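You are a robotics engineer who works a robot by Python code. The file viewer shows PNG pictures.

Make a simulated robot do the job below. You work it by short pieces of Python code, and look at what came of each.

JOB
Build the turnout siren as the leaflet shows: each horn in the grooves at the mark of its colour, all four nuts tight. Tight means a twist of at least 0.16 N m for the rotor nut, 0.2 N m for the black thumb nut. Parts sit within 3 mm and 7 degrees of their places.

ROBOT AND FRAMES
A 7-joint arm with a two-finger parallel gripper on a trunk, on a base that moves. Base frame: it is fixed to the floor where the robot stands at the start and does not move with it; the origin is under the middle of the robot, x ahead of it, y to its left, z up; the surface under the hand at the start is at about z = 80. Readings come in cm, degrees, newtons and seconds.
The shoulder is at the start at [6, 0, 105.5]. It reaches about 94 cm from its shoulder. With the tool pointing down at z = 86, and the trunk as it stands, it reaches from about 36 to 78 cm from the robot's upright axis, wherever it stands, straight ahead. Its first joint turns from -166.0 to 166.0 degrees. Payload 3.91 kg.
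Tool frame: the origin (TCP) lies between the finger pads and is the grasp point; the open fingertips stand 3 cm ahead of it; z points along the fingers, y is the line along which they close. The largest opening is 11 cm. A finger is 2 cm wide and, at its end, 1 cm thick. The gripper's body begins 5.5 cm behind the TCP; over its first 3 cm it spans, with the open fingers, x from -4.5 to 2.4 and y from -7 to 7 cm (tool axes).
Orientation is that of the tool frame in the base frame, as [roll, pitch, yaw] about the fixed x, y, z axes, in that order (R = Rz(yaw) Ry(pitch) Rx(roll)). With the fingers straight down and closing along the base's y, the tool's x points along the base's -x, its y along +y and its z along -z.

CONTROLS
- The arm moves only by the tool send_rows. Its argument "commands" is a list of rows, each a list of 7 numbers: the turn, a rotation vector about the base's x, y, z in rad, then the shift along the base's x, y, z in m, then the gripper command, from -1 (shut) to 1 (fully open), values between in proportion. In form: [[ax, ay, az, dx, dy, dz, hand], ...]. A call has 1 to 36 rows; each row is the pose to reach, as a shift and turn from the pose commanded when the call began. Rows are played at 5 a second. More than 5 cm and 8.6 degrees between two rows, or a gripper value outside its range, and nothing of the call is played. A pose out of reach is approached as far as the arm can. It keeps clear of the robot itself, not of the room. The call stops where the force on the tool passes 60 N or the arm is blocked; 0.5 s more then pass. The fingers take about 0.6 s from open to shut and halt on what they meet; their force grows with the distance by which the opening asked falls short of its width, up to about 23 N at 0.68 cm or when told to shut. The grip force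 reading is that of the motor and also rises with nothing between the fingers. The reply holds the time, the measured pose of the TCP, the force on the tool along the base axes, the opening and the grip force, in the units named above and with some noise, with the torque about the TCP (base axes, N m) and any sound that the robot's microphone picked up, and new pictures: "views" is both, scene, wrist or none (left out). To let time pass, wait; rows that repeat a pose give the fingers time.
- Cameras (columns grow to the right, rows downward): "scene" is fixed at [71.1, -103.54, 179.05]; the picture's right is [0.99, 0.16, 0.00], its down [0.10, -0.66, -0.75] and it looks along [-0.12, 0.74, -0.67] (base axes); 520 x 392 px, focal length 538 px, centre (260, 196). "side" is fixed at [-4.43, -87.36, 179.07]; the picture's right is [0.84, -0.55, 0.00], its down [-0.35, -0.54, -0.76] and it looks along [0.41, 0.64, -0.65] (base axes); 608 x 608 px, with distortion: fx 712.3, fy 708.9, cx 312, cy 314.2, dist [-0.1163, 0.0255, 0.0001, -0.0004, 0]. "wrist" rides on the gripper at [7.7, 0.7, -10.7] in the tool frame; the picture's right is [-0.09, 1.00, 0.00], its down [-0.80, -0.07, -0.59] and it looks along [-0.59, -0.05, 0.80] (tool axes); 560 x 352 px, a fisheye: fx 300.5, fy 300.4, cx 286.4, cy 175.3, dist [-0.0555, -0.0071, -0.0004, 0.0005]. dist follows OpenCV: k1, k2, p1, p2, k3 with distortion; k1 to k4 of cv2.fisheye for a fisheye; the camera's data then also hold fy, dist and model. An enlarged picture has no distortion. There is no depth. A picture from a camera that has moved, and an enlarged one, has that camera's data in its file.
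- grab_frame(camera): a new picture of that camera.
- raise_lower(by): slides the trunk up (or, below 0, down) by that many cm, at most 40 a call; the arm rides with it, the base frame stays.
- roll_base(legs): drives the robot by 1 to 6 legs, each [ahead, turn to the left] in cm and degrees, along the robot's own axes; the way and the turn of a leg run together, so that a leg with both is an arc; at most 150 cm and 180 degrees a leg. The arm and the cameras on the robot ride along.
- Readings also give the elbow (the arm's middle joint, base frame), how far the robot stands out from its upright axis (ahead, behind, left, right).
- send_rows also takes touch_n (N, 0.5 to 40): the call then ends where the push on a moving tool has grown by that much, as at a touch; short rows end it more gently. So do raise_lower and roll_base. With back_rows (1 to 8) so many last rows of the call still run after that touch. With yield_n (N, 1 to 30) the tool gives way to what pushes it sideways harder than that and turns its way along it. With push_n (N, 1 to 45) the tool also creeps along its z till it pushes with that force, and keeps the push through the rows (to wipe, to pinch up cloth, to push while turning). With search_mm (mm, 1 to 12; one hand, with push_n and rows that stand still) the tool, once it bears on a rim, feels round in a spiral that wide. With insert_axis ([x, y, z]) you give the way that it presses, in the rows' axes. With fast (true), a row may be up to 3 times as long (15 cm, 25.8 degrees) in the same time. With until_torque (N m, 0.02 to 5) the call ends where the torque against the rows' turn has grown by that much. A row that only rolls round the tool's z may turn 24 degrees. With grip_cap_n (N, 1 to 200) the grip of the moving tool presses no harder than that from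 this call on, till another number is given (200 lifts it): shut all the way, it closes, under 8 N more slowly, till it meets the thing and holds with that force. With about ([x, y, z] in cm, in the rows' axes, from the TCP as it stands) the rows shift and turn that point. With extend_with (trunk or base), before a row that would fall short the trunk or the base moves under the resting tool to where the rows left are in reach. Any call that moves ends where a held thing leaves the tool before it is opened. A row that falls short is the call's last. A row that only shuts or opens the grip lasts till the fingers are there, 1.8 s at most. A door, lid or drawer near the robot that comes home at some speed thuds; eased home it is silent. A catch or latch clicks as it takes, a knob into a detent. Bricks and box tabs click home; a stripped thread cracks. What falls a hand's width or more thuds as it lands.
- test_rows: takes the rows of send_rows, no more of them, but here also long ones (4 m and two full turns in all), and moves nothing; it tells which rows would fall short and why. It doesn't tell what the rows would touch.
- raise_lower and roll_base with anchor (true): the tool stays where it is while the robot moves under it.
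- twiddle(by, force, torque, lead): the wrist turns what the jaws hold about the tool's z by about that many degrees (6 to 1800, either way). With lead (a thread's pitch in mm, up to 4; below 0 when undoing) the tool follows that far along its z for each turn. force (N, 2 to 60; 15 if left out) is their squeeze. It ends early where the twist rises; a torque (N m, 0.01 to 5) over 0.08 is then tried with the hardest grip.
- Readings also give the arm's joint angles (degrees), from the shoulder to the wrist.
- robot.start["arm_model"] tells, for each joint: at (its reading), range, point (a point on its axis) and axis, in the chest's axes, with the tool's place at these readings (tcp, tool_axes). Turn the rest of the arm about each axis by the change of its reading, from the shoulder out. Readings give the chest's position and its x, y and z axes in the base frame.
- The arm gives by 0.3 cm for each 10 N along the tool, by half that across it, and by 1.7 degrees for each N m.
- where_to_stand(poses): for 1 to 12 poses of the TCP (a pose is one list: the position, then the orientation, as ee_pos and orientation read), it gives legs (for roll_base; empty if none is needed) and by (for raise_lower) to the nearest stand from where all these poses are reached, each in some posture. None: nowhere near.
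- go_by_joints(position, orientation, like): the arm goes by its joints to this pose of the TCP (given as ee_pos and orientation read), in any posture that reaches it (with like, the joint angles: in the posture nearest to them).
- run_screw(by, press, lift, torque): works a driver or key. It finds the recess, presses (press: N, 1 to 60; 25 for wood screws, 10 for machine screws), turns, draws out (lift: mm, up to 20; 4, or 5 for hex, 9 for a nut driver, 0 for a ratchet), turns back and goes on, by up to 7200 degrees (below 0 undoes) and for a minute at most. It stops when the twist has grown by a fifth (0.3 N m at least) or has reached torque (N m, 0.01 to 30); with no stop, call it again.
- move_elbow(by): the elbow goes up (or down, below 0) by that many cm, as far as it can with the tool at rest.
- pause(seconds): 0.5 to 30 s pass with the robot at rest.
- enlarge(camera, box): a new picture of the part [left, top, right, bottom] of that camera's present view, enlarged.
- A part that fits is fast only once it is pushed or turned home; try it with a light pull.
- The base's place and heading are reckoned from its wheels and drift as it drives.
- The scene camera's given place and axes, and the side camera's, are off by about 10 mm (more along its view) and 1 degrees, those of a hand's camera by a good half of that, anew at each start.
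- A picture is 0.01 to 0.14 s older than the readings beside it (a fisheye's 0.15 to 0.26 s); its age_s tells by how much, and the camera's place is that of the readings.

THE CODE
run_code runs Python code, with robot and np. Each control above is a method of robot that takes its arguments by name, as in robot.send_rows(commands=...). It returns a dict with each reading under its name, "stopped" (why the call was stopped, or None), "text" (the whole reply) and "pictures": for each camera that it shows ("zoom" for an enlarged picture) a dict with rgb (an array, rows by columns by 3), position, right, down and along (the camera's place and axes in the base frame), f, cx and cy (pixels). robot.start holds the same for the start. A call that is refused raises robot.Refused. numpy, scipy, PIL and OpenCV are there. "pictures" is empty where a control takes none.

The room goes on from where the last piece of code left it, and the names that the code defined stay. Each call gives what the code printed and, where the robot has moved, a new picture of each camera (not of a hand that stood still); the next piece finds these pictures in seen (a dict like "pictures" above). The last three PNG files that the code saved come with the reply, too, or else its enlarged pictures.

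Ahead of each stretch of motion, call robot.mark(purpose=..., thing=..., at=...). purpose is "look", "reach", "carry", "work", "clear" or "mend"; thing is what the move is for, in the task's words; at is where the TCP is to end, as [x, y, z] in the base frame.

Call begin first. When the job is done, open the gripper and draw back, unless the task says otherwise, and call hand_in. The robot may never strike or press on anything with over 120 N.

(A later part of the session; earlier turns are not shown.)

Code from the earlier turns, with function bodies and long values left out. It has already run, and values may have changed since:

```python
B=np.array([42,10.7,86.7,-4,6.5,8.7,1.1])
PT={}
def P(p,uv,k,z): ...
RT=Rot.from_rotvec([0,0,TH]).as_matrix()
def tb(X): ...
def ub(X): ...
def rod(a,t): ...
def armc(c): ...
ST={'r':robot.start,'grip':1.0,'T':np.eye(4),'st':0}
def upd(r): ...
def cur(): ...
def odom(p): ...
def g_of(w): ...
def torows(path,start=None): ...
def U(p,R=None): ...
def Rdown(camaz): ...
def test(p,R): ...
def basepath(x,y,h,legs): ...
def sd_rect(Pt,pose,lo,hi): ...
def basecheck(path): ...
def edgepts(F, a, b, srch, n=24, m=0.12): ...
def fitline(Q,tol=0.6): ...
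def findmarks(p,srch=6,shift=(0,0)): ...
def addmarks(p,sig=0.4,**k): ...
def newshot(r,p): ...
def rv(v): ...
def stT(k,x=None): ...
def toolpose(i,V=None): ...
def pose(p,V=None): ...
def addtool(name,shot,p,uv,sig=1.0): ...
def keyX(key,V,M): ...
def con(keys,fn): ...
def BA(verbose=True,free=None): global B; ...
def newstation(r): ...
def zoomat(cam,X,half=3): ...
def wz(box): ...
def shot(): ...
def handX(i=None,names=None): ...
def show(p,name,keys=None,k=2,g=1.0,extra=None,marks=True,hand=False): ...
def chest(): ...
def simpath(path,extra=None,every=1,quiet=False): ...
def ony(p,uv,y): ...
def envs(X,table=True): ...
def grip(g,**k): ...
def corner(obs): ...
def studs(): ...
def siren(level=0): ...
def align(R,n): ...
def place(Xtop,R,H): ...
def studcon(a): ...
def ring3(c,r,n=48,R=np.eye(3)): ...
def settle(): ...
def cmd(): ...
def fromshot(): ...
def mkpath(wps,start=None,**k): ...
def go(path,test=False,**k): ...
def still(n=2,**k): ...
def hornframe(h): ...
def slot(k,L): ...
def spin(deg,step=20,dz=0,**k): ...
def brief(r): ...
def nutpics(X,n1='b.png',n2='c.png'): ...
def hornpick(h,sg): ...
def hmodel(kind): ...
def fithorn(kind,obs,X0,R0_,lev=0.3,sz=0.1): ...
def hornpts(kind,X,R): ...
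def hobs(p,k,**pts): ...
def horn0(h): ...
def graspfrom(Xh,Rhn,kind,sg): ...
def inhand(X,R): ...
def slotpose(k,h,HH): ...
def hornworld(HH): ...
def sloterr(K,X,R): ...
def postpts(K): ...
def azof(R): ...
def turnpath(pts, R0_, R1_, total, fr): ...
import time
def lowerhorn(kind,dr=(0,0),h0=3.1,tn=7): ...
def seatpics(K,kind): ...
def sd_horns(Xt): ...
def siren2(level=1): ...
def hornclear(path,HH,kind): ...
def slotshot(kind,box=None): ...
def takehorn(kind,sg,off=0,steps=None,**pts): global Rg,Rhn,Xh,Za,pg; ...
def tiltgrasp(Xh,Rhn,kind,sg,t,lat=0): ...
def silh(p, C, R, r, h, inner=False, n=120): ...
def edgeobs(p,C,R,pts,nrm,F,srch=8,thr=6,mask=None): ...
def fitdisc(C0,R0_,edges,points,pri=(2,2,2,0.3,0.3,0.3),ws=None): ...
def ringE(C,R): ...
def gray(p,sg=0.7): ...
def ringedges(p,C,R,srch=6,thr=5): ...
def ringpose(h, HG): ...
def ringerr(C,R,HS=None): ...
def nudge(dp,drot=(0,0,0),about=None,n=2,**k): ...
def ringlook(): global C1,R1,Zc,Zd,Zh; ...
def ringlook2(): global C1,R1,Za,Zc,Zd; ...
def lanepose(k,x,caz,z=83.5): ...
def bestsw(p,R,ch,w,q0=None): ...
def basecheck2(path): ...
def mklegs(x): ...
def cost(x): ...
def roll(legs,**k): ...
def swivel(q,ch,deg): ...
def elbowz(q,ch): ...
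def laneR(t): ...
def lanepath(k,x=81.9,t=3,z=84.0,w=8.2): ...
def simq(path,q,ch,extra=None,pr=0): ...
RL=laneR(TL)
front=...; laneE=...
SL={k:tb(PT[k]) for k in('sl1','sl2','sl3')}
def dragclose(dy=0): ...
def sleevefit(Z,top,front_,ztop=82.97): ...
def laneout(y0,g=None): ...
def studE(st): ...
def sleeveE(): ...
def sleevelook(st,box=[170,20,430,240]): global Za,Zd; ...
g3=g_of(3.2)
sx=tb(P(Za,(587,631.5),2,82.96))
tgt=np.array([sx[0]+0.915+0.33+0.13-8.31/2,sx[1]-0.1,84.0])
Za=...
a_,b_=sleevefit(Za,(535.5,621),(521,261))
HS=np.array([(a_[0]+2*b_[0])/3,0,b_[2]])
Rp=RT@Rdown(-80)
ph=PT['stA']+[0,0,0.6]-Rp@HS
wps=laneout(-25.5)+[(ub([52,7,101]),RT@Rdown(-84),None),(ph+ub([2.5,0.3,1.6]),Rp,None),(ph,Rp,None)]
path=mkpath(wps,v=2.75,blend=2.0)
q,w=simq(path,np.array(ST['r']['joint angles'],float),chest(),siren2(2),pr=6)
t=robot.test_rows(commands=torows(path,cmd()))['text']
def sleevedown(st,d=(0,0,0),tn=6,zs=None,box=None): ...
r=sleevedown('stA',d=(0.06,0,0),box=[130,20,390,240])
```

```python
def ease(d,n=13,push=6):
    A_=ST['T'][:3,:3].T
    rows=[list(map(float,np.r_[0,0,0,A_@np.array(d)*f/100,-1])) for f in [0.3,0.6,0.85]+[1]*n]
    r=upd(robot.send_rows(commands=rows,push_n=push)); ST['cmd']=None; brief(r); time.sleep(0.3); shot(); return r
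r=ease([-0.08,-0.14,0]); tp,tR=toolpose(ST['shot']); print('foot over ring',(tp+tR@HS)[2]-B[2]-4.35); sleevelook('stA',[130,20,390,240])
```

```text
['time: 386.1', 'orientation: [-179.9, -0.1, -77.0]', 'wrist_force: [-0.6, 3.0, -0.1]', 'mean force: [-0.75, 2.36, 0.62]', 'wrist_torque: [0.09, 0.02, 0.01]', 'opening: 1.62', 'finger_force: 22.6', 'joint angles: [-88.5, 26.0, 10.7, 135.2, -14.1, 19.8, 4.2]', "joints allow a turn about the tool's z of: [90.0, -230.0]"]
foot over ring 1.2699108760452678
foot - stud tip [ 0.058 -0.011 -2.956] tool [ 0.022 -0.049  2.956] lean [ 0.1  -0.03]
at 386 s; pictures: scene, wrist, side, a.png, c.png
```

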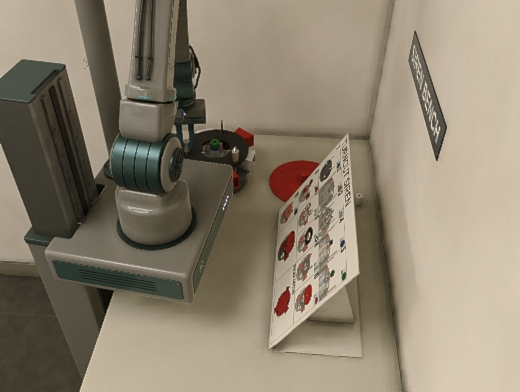

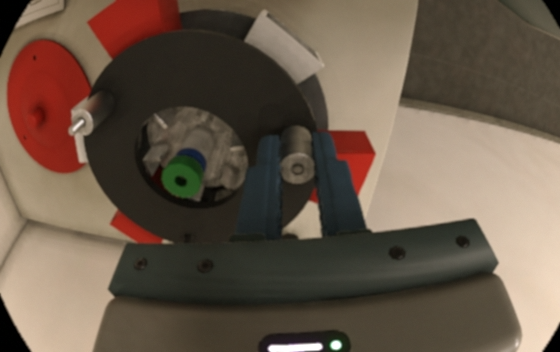

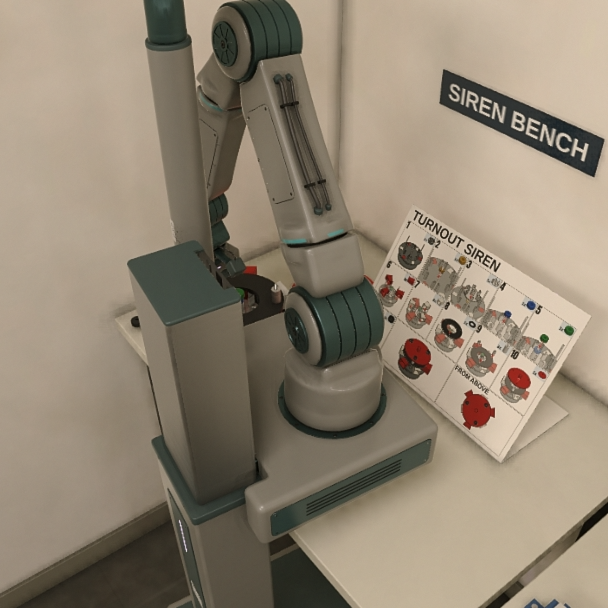

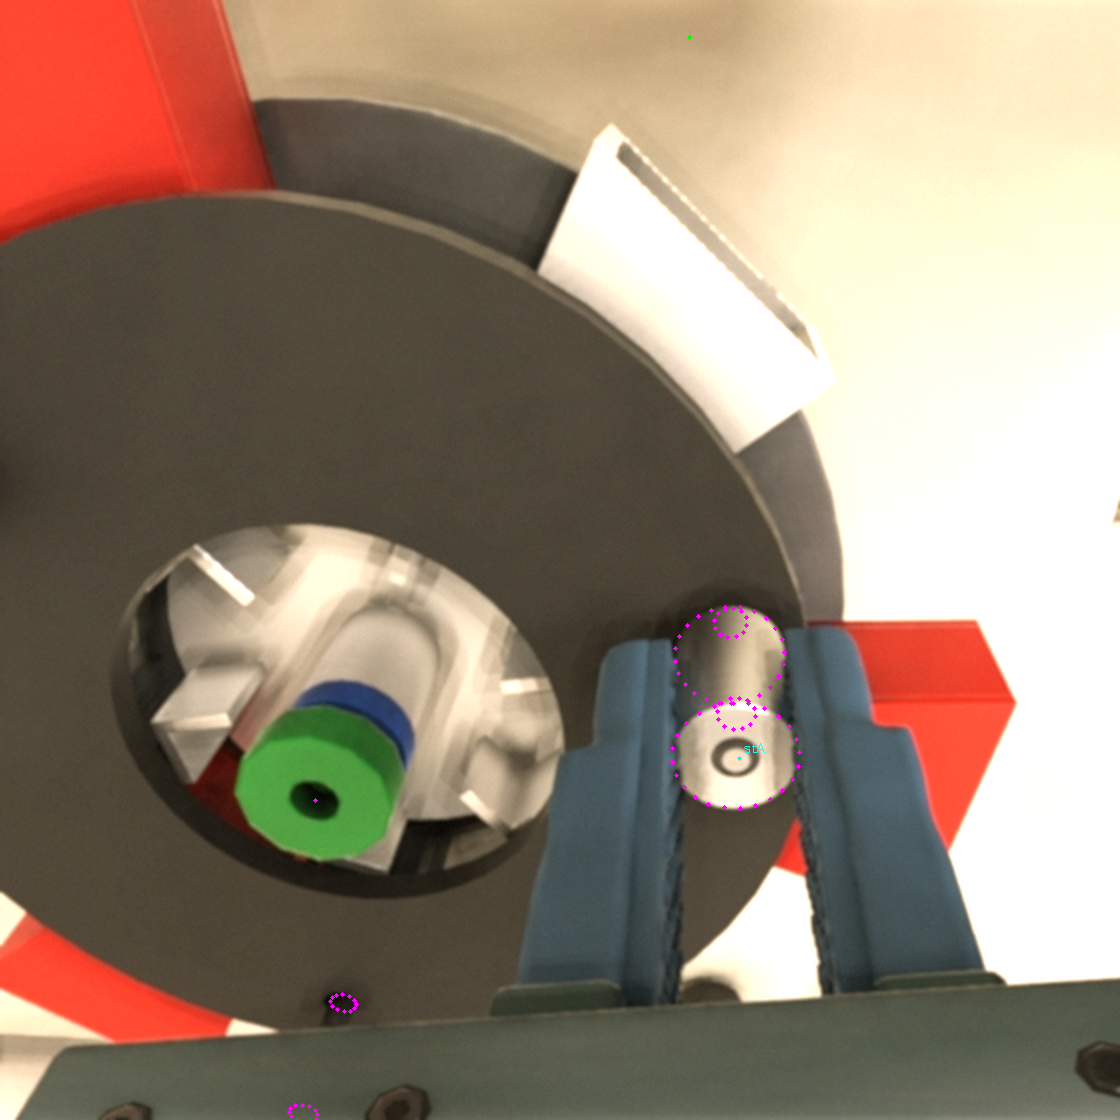

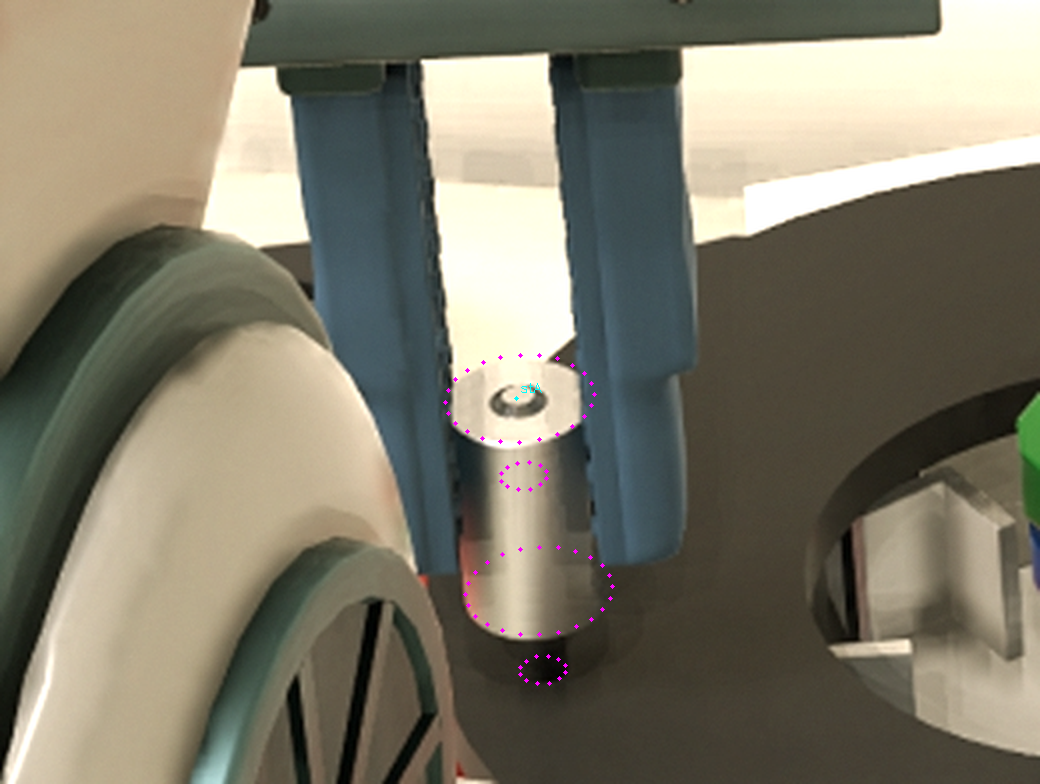

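```python
p,R=fromshot(); path=[(p+[0.0,0.08,-z],R,-1) for z in(0.35,0.8,1.1,1.25,1.45)]
r=go(path,touch_n=7); time.sleep(0.3); shot(); tp,tR=toolpose(ST['shot']); print('foot over ring',(tp+tR@HS)[2]-B[2]-4.35)
Zd=zoomat('scene',np.array([PT['stA']+[0,0,2],PT['stA']-[0,0,5]]),6); show(Zd,'c.png',keys=['stA'],k=1,g=1.4,marks=False,extra=np.vstack([ring3(PT['stA']*[1,1,0]+[0,0,B[2]+4.35+z],0.915,24) for z in(0,2.97)]))
pc,Rc=cur(); q0=np.array(ST['r']['joint angles'],float); ch=chest(); s3=SL['sl3']
def leanR(caz,t): R=Rdown(caz); return R@rod([0,1,0],np.radians(t))
for caz,t,dx in((-90,0,-0.8),(-90,8,-0.8),(180,0,0),(180,-5,0),(180,-8,0),(150,-8,0),(135,-8,0),(210,-5,0),(-90,14,-0.8)):
    R=leanR(caz,t); pgt=np.array([s3[0]+dx,s3[1],82.0])-R[:,2]*2.0
    wps=[(pc+[0,0,5.5],Rc,g3),U([70,8,97],Rdown(azof(R)))+(g3,),U(pgt+[-1,2,5],R)+(g_of(3.2-2*dx),),U(pgt,R)+(None,)]
    q,w=simq(mkpath(wps,start=(pc,Rc),g0=g3)[-3:],simq(mkpath(wps,start=(pc,Rc),g0=g3)[:-3],q0,ch)[0],ch); print(caz,t,(-R[:,2]).round(2),q.round(0),w)
```

```text
t 387.6 | tcp(table) [36.536  5.316 94.808] err [-0.104 -0.054  0.347] [-0.14 -0.03 -0.16] | F [0.5, -0.6, 0.1] open 1.62 22.8 | q [-89.5, 28.0, 9.7, 135.0, -15.0, 18.1, 5.0] 0.9
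   ["stopped in row 5: the force on the tool changed by as much as was asked; the commanded pose now lies on the row's line, as far along as the tool got"]
foot over ring 0.13137723831375503
-90 0 [-0. -0.  1.] [-36.  58.   8.  93. -13.  30. -46.] [('body-wall', 0.94), ('fore-wall', 1.22), ('j7-wall', 2.19), ('fore-leaf', 2.22)]
-90 8 [-0.    0.14  0.99] [-42.  59.   4.  89. -16.  38. -41.] [('body-wall', 0.94), ('fore-wall', 1.15), ('j7-wall', 2.2), ('fing-wall', 2.44)]
180 0 [-0. -0.  1.] [-47.  58.  -8.  92.  14.  31.  23.] [('fore-wall', 1.11), ('body-wall', 1.14), ('j7-wall', 1.7), ('fore-leaf', 2.3)]
180 -5 [-0.09  0.    1.  ] [-49.  57. -10.  95.  12.  24.  25.] [('fore-leaf', 1.13), ('body-wall', 1.89), ('fore-wall', 2.97), ('j7-wall', 3.0)]
180 -8 [-0.14  0.    0.99] [-51.  56. -11.  98.  11.  20.  27.] [('fore-leaf', 0.29), ('body-wall', 2.35), ('j7-leaf', 3.42), ('j7-wall', 3.79)]
150 -8 [-0.12  0.07  0.99] [-57.  59. -18.  95.  19.  26.  53.] [('body-wall', 1.78), ('fore-leaf', 1.95), ('fing-wall', 3.36), ('j7-wall', 3.6)]
135 -8 [-0.1   0.1   0.99] [-60.  60. -22.  93.  22.  30.  66.] [('body-wall', 0.84), ('fore-leaf', 2.67), ('fing-wall', 2.93), ('j7-wall', 3.31)]
210 -5 [-0.08 -0.04  1.  ] [-43.  56.  -2.  96.   4.  23.   0.] [('body-leaf', 0.34), ('fore-leaf', 1.08), ('body-wall', 1.43), ('fore-wall', 2.51)]
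-90 14 [-0.    0.24  0.97] [-45.  61.   1.  85. -18.  44. -38.] [('body-wall', 0.94), ('fore-wall', 1.15), ('j7-wall', 2.22), ('fing-wall', 2.44)]
at 388 s; pictures: scene, wrist, side, c.png
```

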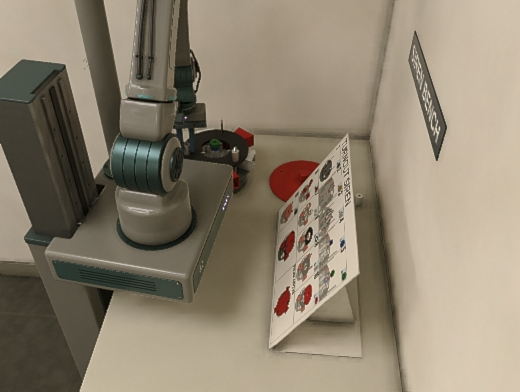

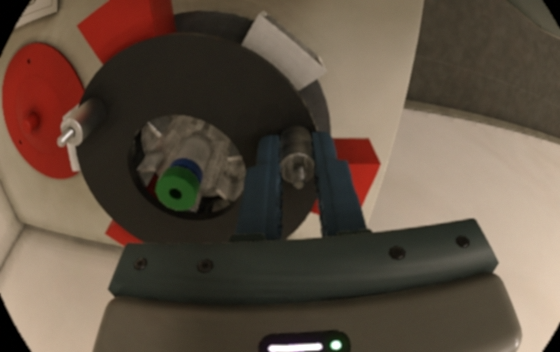

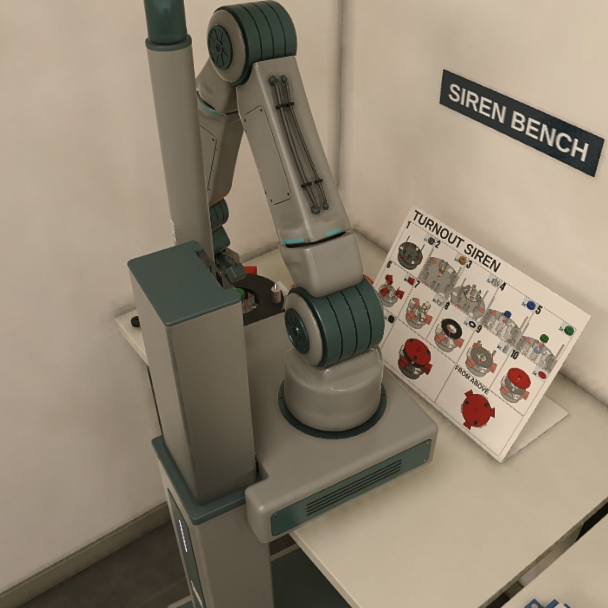

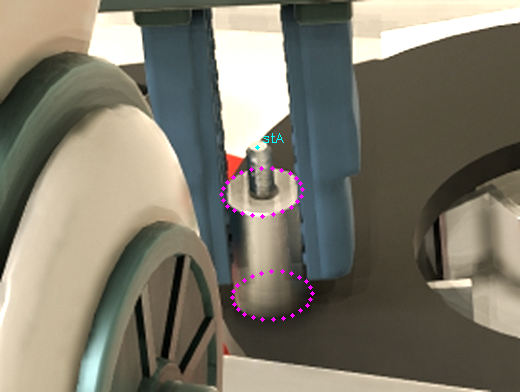

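```python
R=Rdown(-90); hov=np.array([81.7,s3[1],87.1])
wps=[(pc+[0,0,4.8],Rc,g3),(ub([48,7.5,100]),RT@Rdown(-83),g3),U([76.5,8.6,96.8],R)+(g3,),U([80.4,7,93.5],R)+(g_of(4),),U([81.5,2.5,90.5],R)+(g_of(5.3),),U(hov,R)+(g_of(5.4),)]
path=mkpath(wps,start=(pc,Rc),g0=g3,v=3.6,blend=2.0); print(len(path))
q,w=simq(path[2:],q0,ch,siren2(2),pr=3); print(w)
if w[0][1]>1.1:
    robot.mark(purpose='clear',thing='grey sleeve',at=[float(v) for v in pc+[0,0,4.8]])
    grip(g3)
    robot.mark(purpose='reach',thing='grey sleeve',at=[float(v) for v in ub([81.7,s3[1],84])])
    path=mkpath(wps,v=3.6,blend=2.0); r=go(path); settle()
    Za=wz([130,40,370,240]); show(Za,'a.png',keys=['sl3'],k=2,g=1.3,marks=False,extra=front(Za,laneE()),hand=True)
```

```text
20
0 [37.8  5.6 99.6] [-83.  21.  14. 134. -12.  26.   0.] [('fing-studA', 1.86), ('fing-horn4', 6.93), ('fing-horn3', 7.0)]
3 [ 47.8   7.4 100. ] [-69.  24.  13. 128. -11.  30. -13.] [('fing-studC', 3.46), ('fing-horn0', 7.22), ('fing-studB', 7.63)]
6 [58.   7.9 98.9] [-58.  29.  12. 120. -11.  32. -24.] [('fing-horn0', 6.22), ('fing-studC', 6.43), ('fing-horn1', 9.51)]
9 [68.2  8.3 97.7] [-50.  36.  11. 108. -11.  37. -33.] [('body-leaf', 8.38), ('fing-leaf', 11.73), ('fing-horn0', 12.19)]
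12 [77.8  8.1 95.7] [-43.  46.  10.  93. -11.  42. -39.] [('body-leaf', 2.69), ('body-wall', 5.28), ('fore-wall', 5.49)]
15 [81.6  2.  89.5] [-37.  51.   9.  95. -12.  35. -45.] [('body-wall', 1.56), ('fore-wall', 1.83), ('fing-wall', 2.8)]
17 [81.7  0.8 87.1] [-36.  53.   8.  95. -13.  32. -46.] [('body-wall', 1.42), ('fore-wall', 1.7), ('fing-wall', 2.62)]
[('body-wall', 1.42), ('body-leaf', 1.62), ('fore-wall', 1.7), ('fing-studA', 1.86)]
t 388.2 None open 3.2 0.2 F [-1.0, 1.2, -0.4] [36.537  5.336 94.788] []
t 392.8 | tcp(table) [81.729  0.863 87.115] err [0.021 0.109 0.015] [0.08 0.22 0.31] | F [-0.3, 0.2, -0.1] open 5.4 0.0 | q [-35.4, 53.5, 8.8, 95.3, -12.7, 32.4, -46.5] 0.9
at 393 s; pictures: scene, wrist, side, a.png
```

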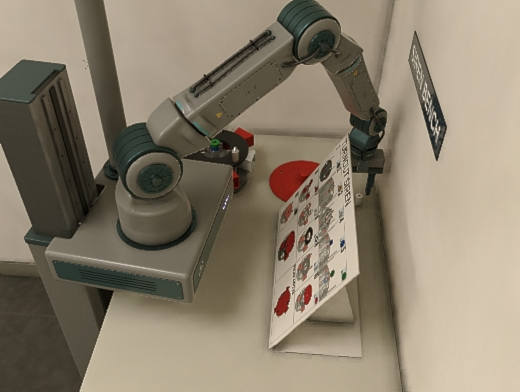

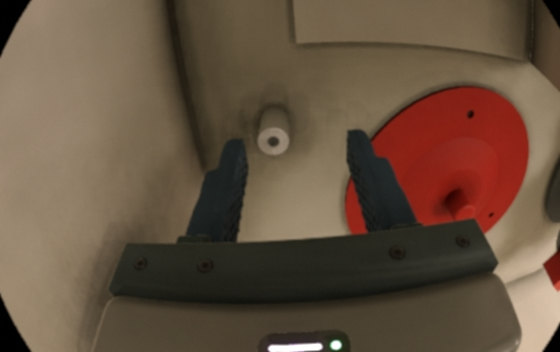

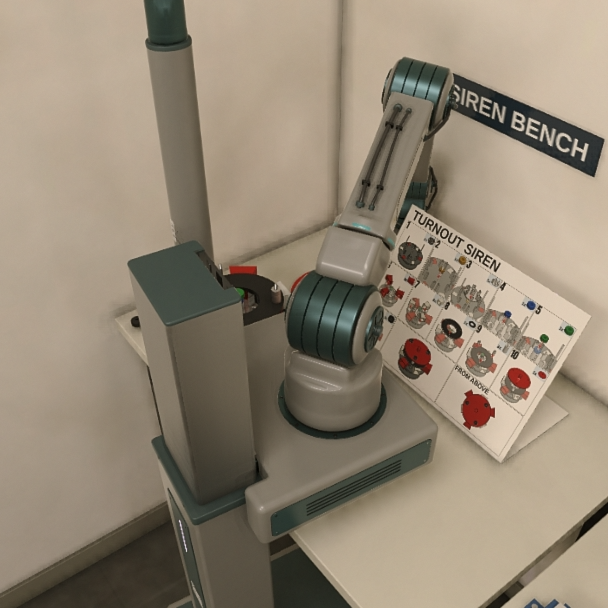

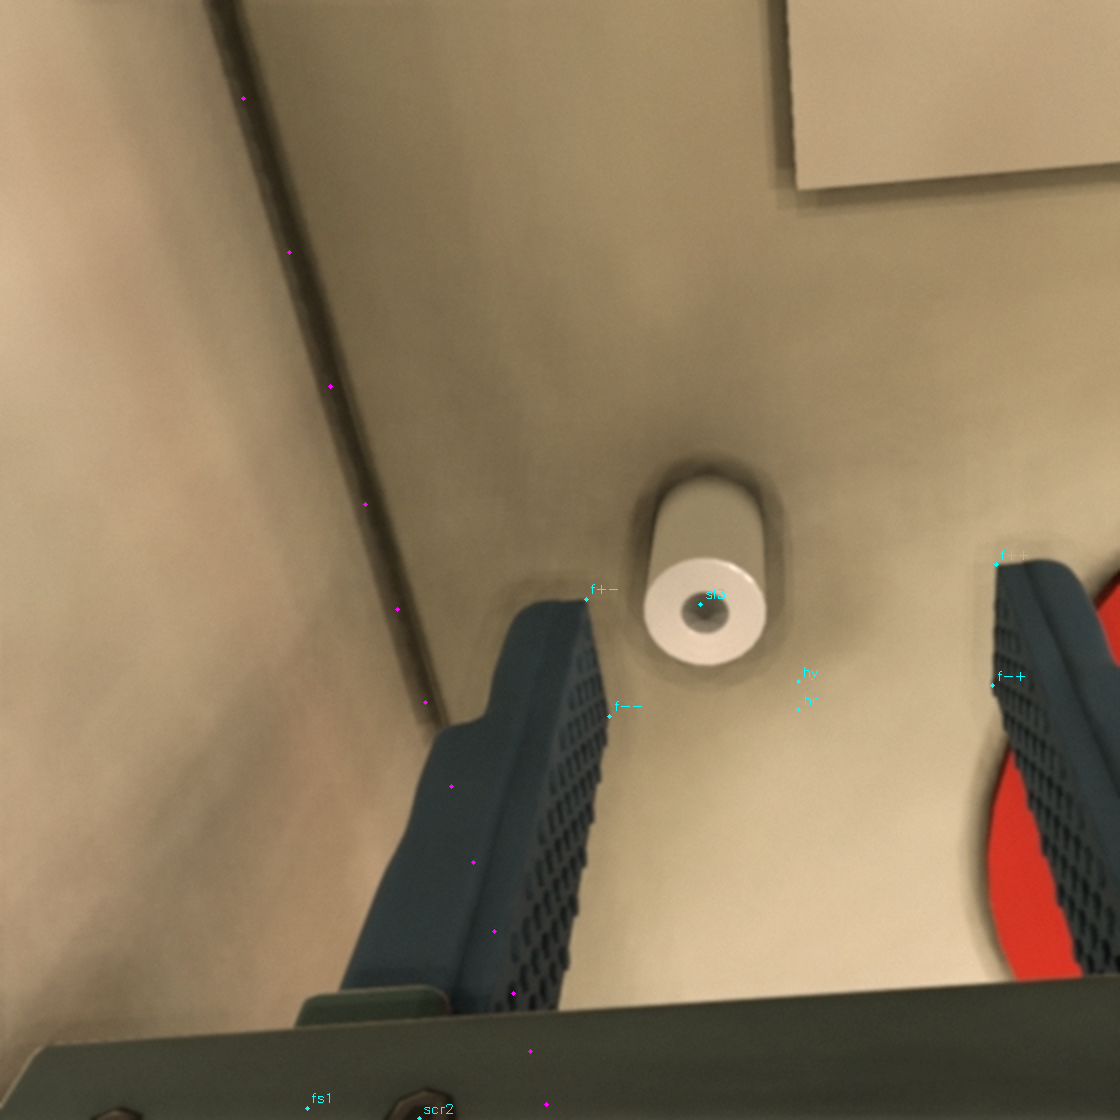

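```python
sx=tb(P(Za,(705.5,612),2,82.96)); fromshot(); tgt=np.array([sx[0]-1.28,sx[1]-0.05,84.0]); print(sx,tgt,tb(cmd()[0]))
path=mkpath([U(tgt+[0,0,2.4],R)+(None,),U(tgt,R)+(None,)],v=0.7,blend=0.3)
q,w=simq(path,np.array(ST['r']['joint angles'],float),chest()); print(w)
r=go(path,touch_n=4)
if not r['stopped']:
    p,R_=cmd(); r=go([(p+ub([0.002*i,0,0]),R_,g_of(w)) for i,w in enumerate([4.6,3.8,3.0,2.3,0,0])]); shot()
    Za=wz([235,105,365,220]); show(Za,'a.png',keys=[],k=2,g=1.3,marks=False,extra=sleeveE())
```

```text
[82.918  0.901 82.96 ] [81.638  0.851 84.   ] [81.64   0.858 87.091]
[('body-wall', 1.45), ('fore-wall', 1.71), ('fore-leaf', 1.94), ('fing-wall', 2.66)]
t 395.2 | tcp(table) [81.748  0.681 83.895] err [ 0.122 -0.162 -0.105] [ 0.2  -0.07 -0.29] | F [0.3, -0.3, 0.0] open 5.4 0.1 | q [-36.0, 57.0, 7.8, 94.4, -13.3, 29.3, -45.5] 0.9
t 397.0 | tcp(table) [81.766  0.66  83.915] err [ 0.132 -0.182 -0.085] [ 0.1   0.02 -0.29] | F [-0.8, -0.5, 1.0] open 1.7 23.0 | q [-36.0, 57.0, 7.8, 94.3, -13.3, 29.4, -45.5] 0.9
   ['mean force: [-0.21, 0.32, -0.4]']
at 397 s; pictures: scene, wrist, side, a.png
```

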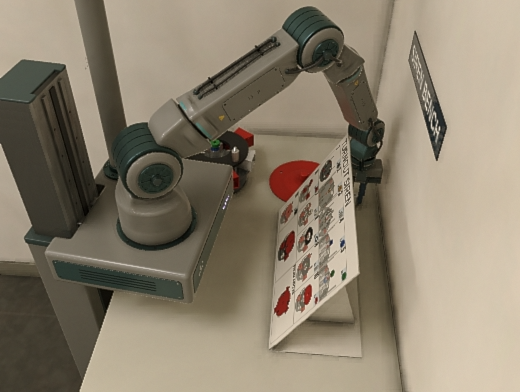

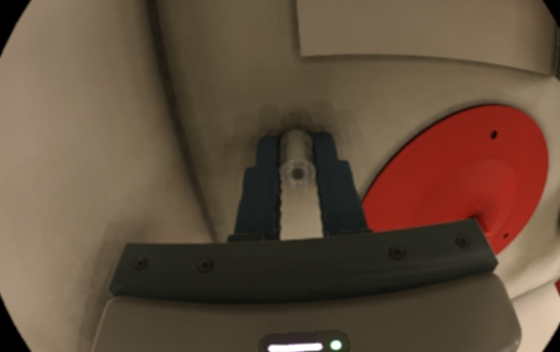

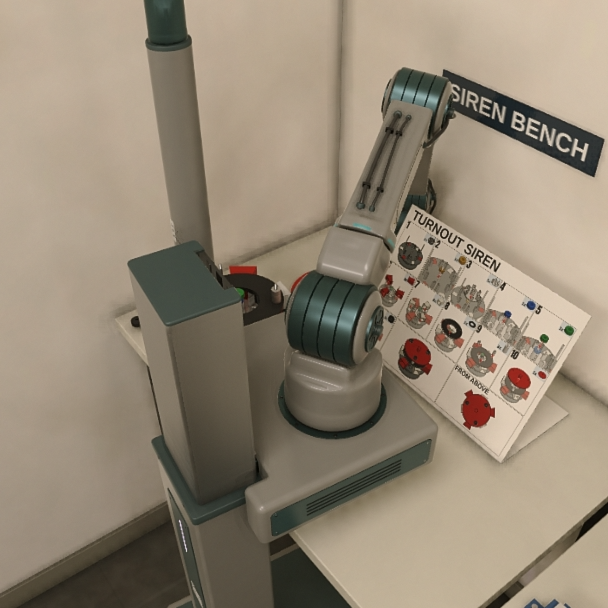

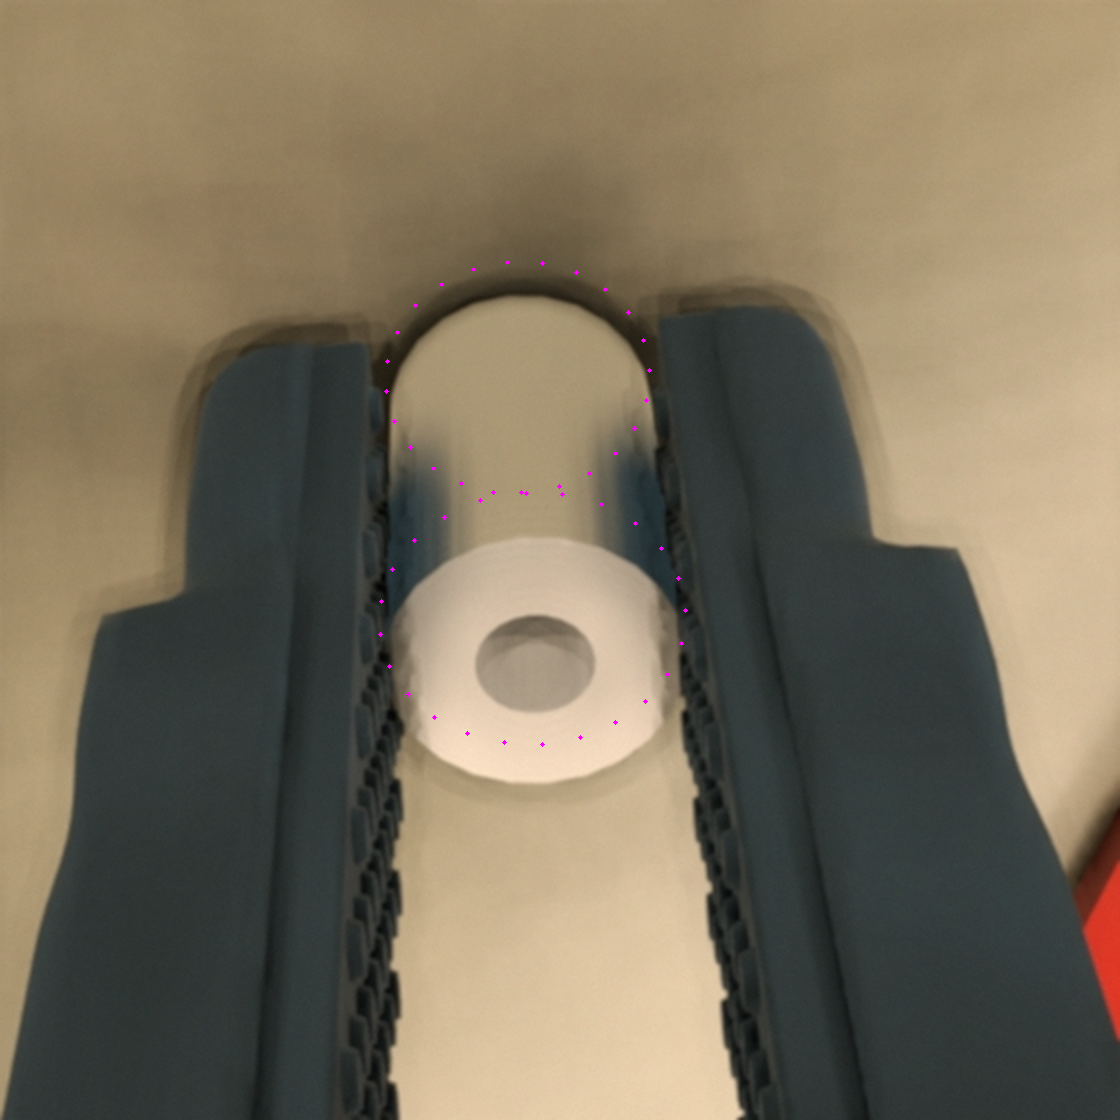

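```python
a_,b_=sleevefit(Za,(535,663.5),(522,295)); HS=np.array([(a_[0]+2*b_[0])/3,0,b_[2]])
Rp=RT@Rdown(-75); ph=PT['stB']+[0,0,0.6]-Rp@HS
wps=[U([81.6,1.3,87.5],R)+(None,),U([81.3,3.5,91],R)+(None,),U([80.2,7.6,93.8],R)+(None,),U([75.5,9.5,97],R)+(None,),(ph+ub([3.5,-0.7,1.7]),Rp,None),(ph,Rp,None)]
path=mkpath(wps,v=3.6,blend=2.0); print(len(path))
q,w=simq(path,np.array(ST['r']['joint angles'],float),chest(),siren2(2),pr=4); print(w)
if w[0][1]>1.1:
    robot.mark(purpose='carry',thing='grey sleeve',at=[float(v) for v in ph-[0,0,4.8]])
    r=go(path); settle(); sleevelook('stB',[170,0,430,220])
```

```text
top [-0.258 -0.001  1.037] bottom [-0.232  0.082  4.006] lean [0.503 1.605]
17
0 [81.6  0.9 84.7] [-36.  56.   8.  94. -13.  30. -45.] [('body-wall', 1.48), ('fore-wall', 1.76), ('fore-leaf', 2.34)]
4 [79.8  7.7 94. ] [-42.  49.  10.  90. -11.  42. -41.] [('body-leaf', 2.01), ('body-wall', 3.32), ('fore-wall', 3.54)]
8 [67.4 11.1 98.2] [-52.  38.  11. 104. -11.  39. -32.] [('body-leaf', 10.38), ('fing-horn0', 13.25), ('fing-horn1', 14.56)]
12 [ 53.8  13.7 100.2] [-65.  31.  14. 113. -12.  37. -23.] [('fing-horn1', 7.53), ('fing-studB', 8.2), ('fing-horn0', 8.22)]
16 [44.7 15.5 99.4] [-76.  32.  15. 114. -13.  36. -13.] [('fing-studB', 1.57), ('fing-horn2', 6.63), ('fing-horn1', 6.64)]
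[('body-wall', 1.48), ('fing-studB', 1.57), ('fore-wall', 1.76), ('body-leaf', 2.01)]
t 400.9 | tcp(table) [44.864 15.491 99.086] err [ 0.215 -0.026 -0.273] [-0.    0.02 -0.19] | F [0.2, 0.2, -1.8] open 1.7 23.2 | q [-75.1, 31.8, 15.3, 114.4, -13.9, 35.5, -12.8] 0.9
foot - stud tip [ 0.247 -0.092  0.351] tool [ 0.168 -0.203 -0.351] lean [0.06 0.11]
at 401 s; pictures: scene, wrist, side, a.png, c.png
```

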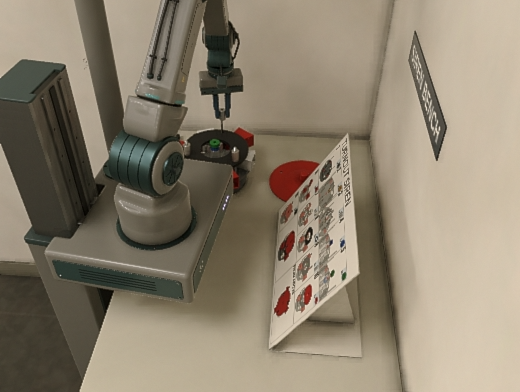

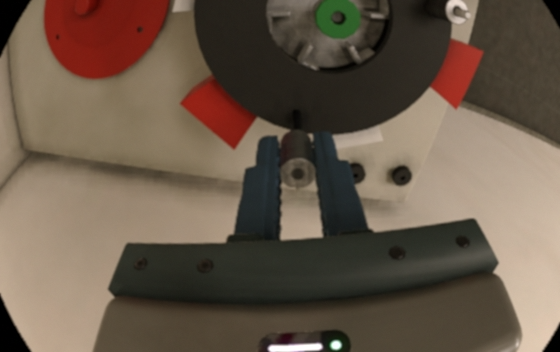

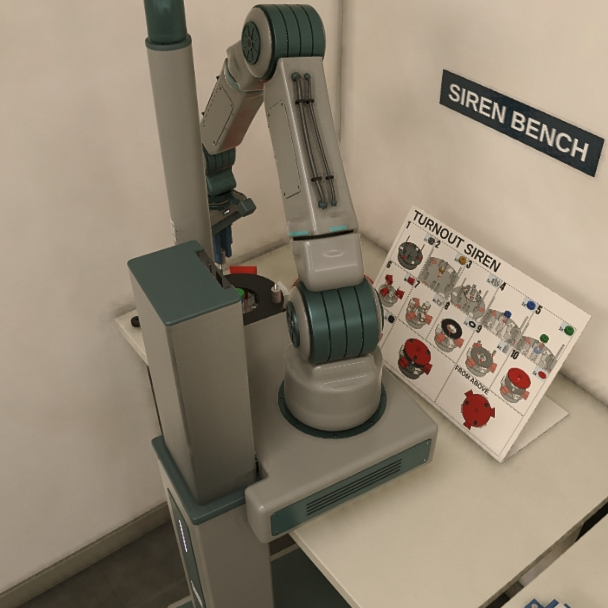

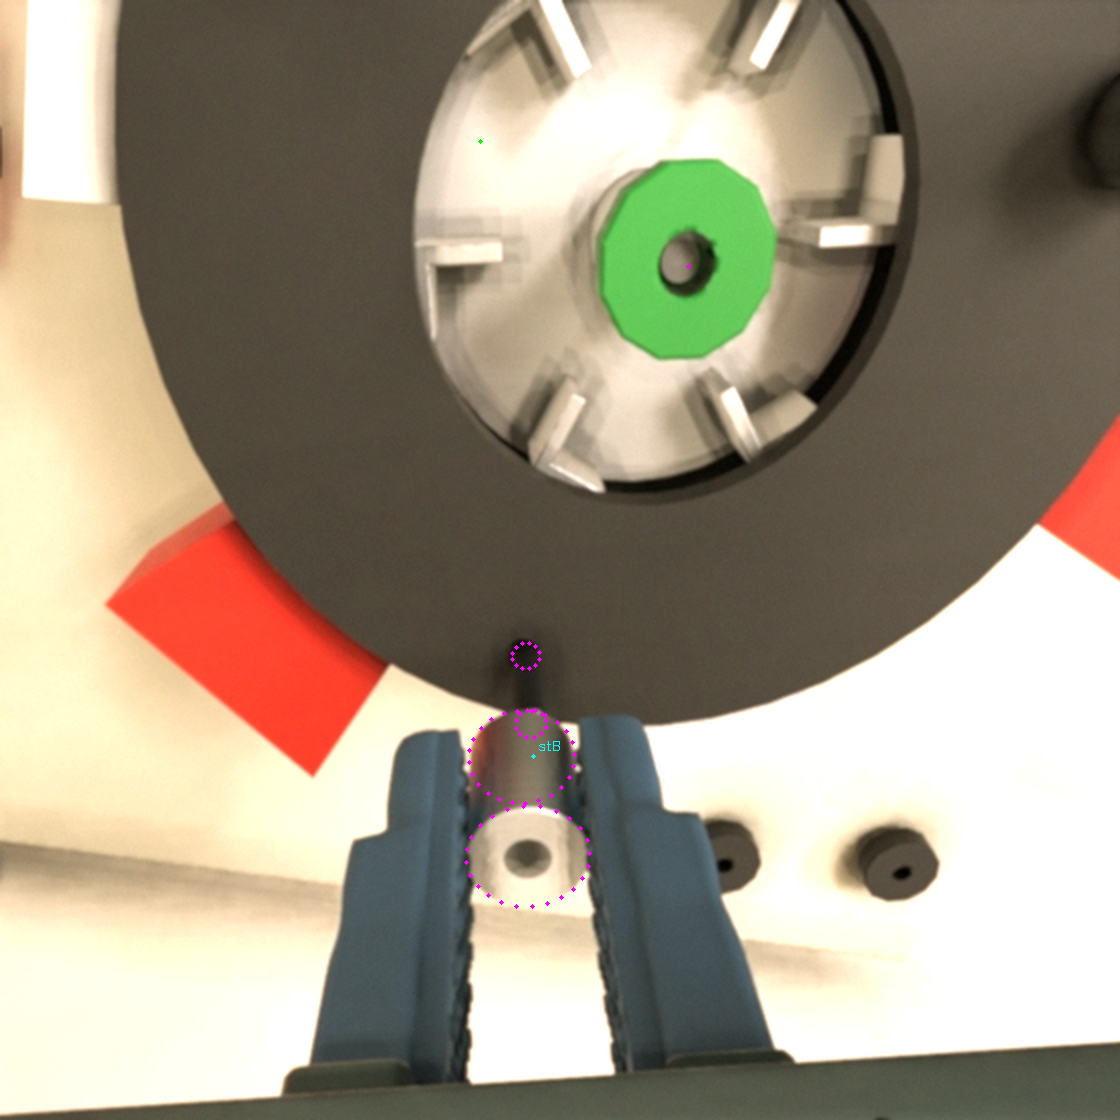

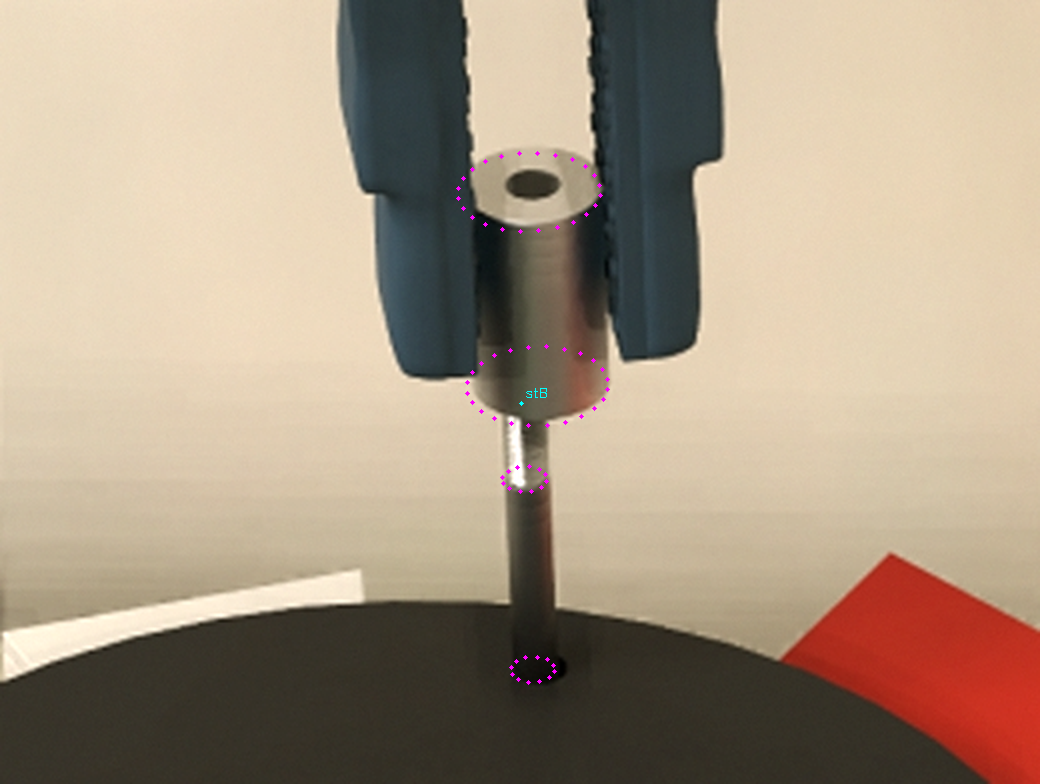

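```python
r=sleevedown('stB',d=(0.02,-0.12,0),zs=(0.31,0.2,0,-0.25,-0.6,-1.0,-1.45,-1.95,-2.45,-2.95,-3.45,-3.9),box=[170,0,430,220])
```

```text
t 403.1 | tcp(table) [44.492 15.463 98.766] err [-0.17   0.046  4.418] [-0.11  0.07 -0.  ] | F [0.3, -0.1, 0.9] open 1.7 22.6 | q [-75.6, 32.3, 15.2, 114.6, -14.2, 34.8, -12.2] 0.8
   ["stopped in row 6: the force on the tool changed by as much as was asked; the commanded pose now lies on the row's line, as far along as the tool got"]
foot over ring 4.142469608252137
foot - stud tip [-0.14  -0.06  -0.069] tool [0.01  0.152 0.068] lean [0.08 0.07]
at 403 s; pictures: scene, wrist, side, a.png, c.png
```

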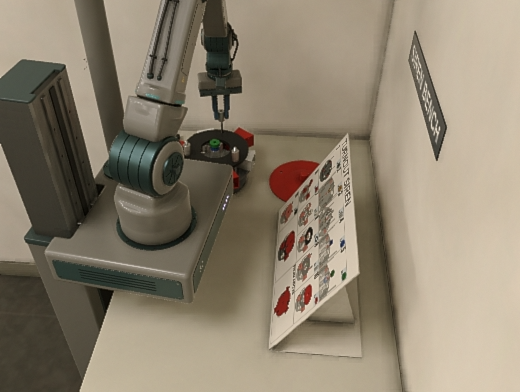

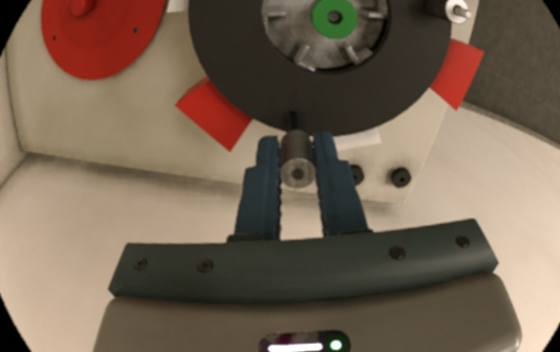

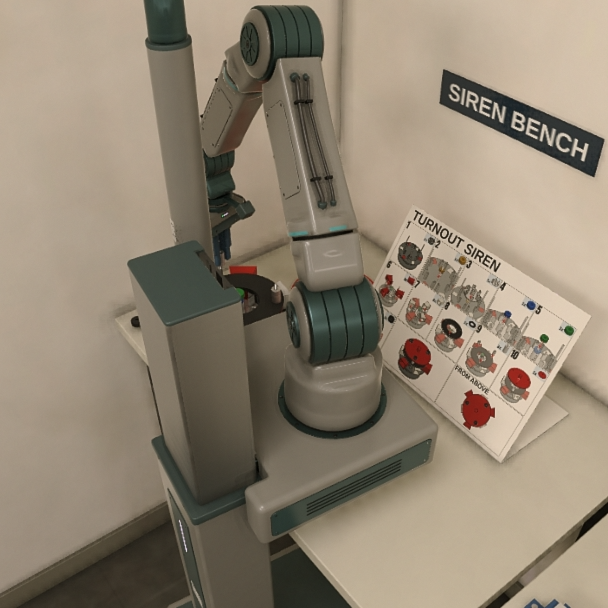

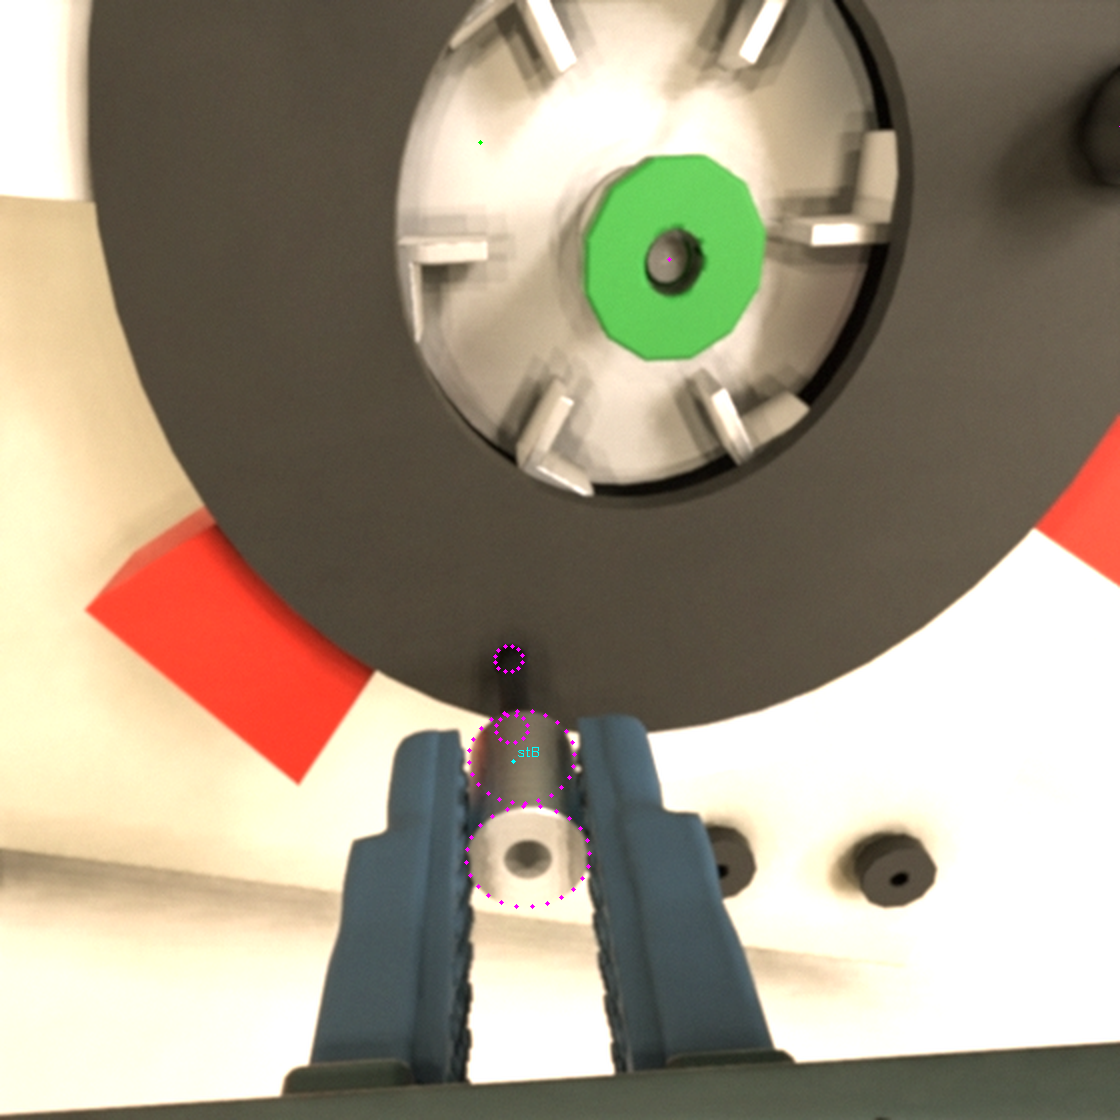

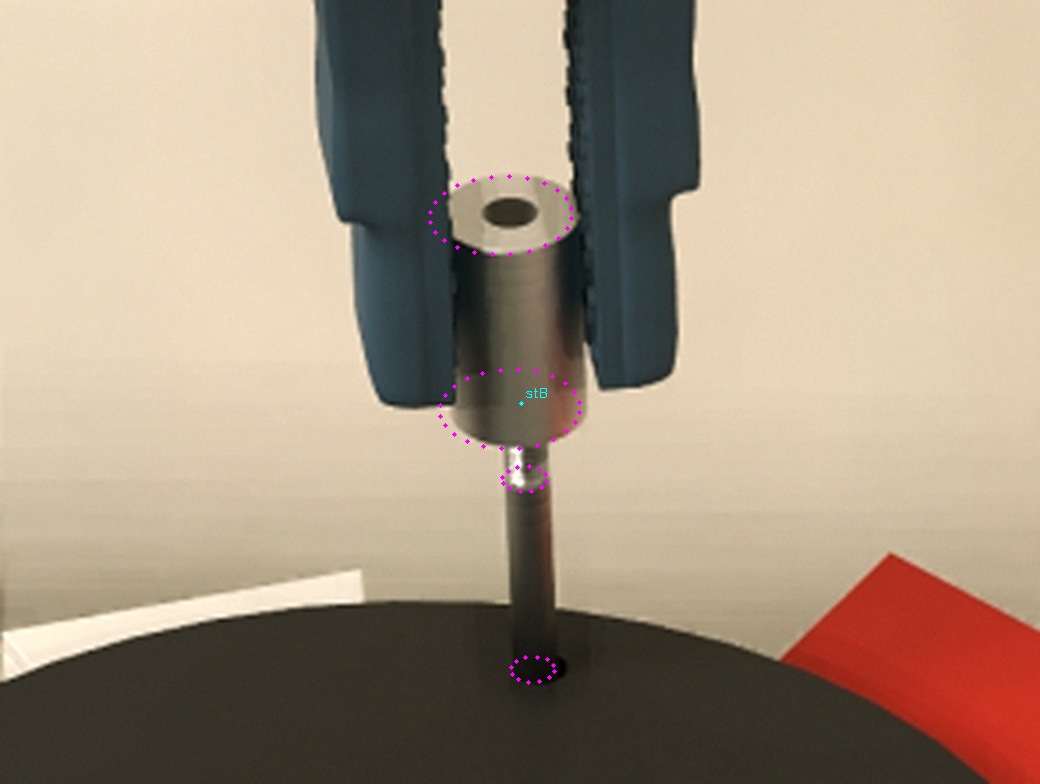

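```python
r=sleevedown('stB',d=(-0.03,-0.02,0),zs=(-0.1,-0.2,-0.45,-0.8,-1.15,-1.5,-1.95,-2.45,-2.95,-3.45,-3.9),box=[170,0,430,220])
```

```text
t 404.5 | tcp(table) [44.683 15.482 98.776] err [ 0.071 -0.024  4.428] [ 0.02  0.13 -0.12] | F [-0.1, 1.2, 1.3] open 1.7 22.9 | q [-75.4, 32.3, 15.2, 114.6, -14.2, 34.8, -12.3] 0.8
   ["stopped in row 4: the force on the tool changed by as much as was asked; the commanded pose now lies on the row's line, as far along as the tool got"]
foot over ring 4.192099666524465
foot - stud tip [ 0.06  -0.072 -0.019] tool [ 0.088 -0.032  0.019] lean [0.07 0.14]
at 404 s; pictures: scene, wrist, side, a.png, c.png
```

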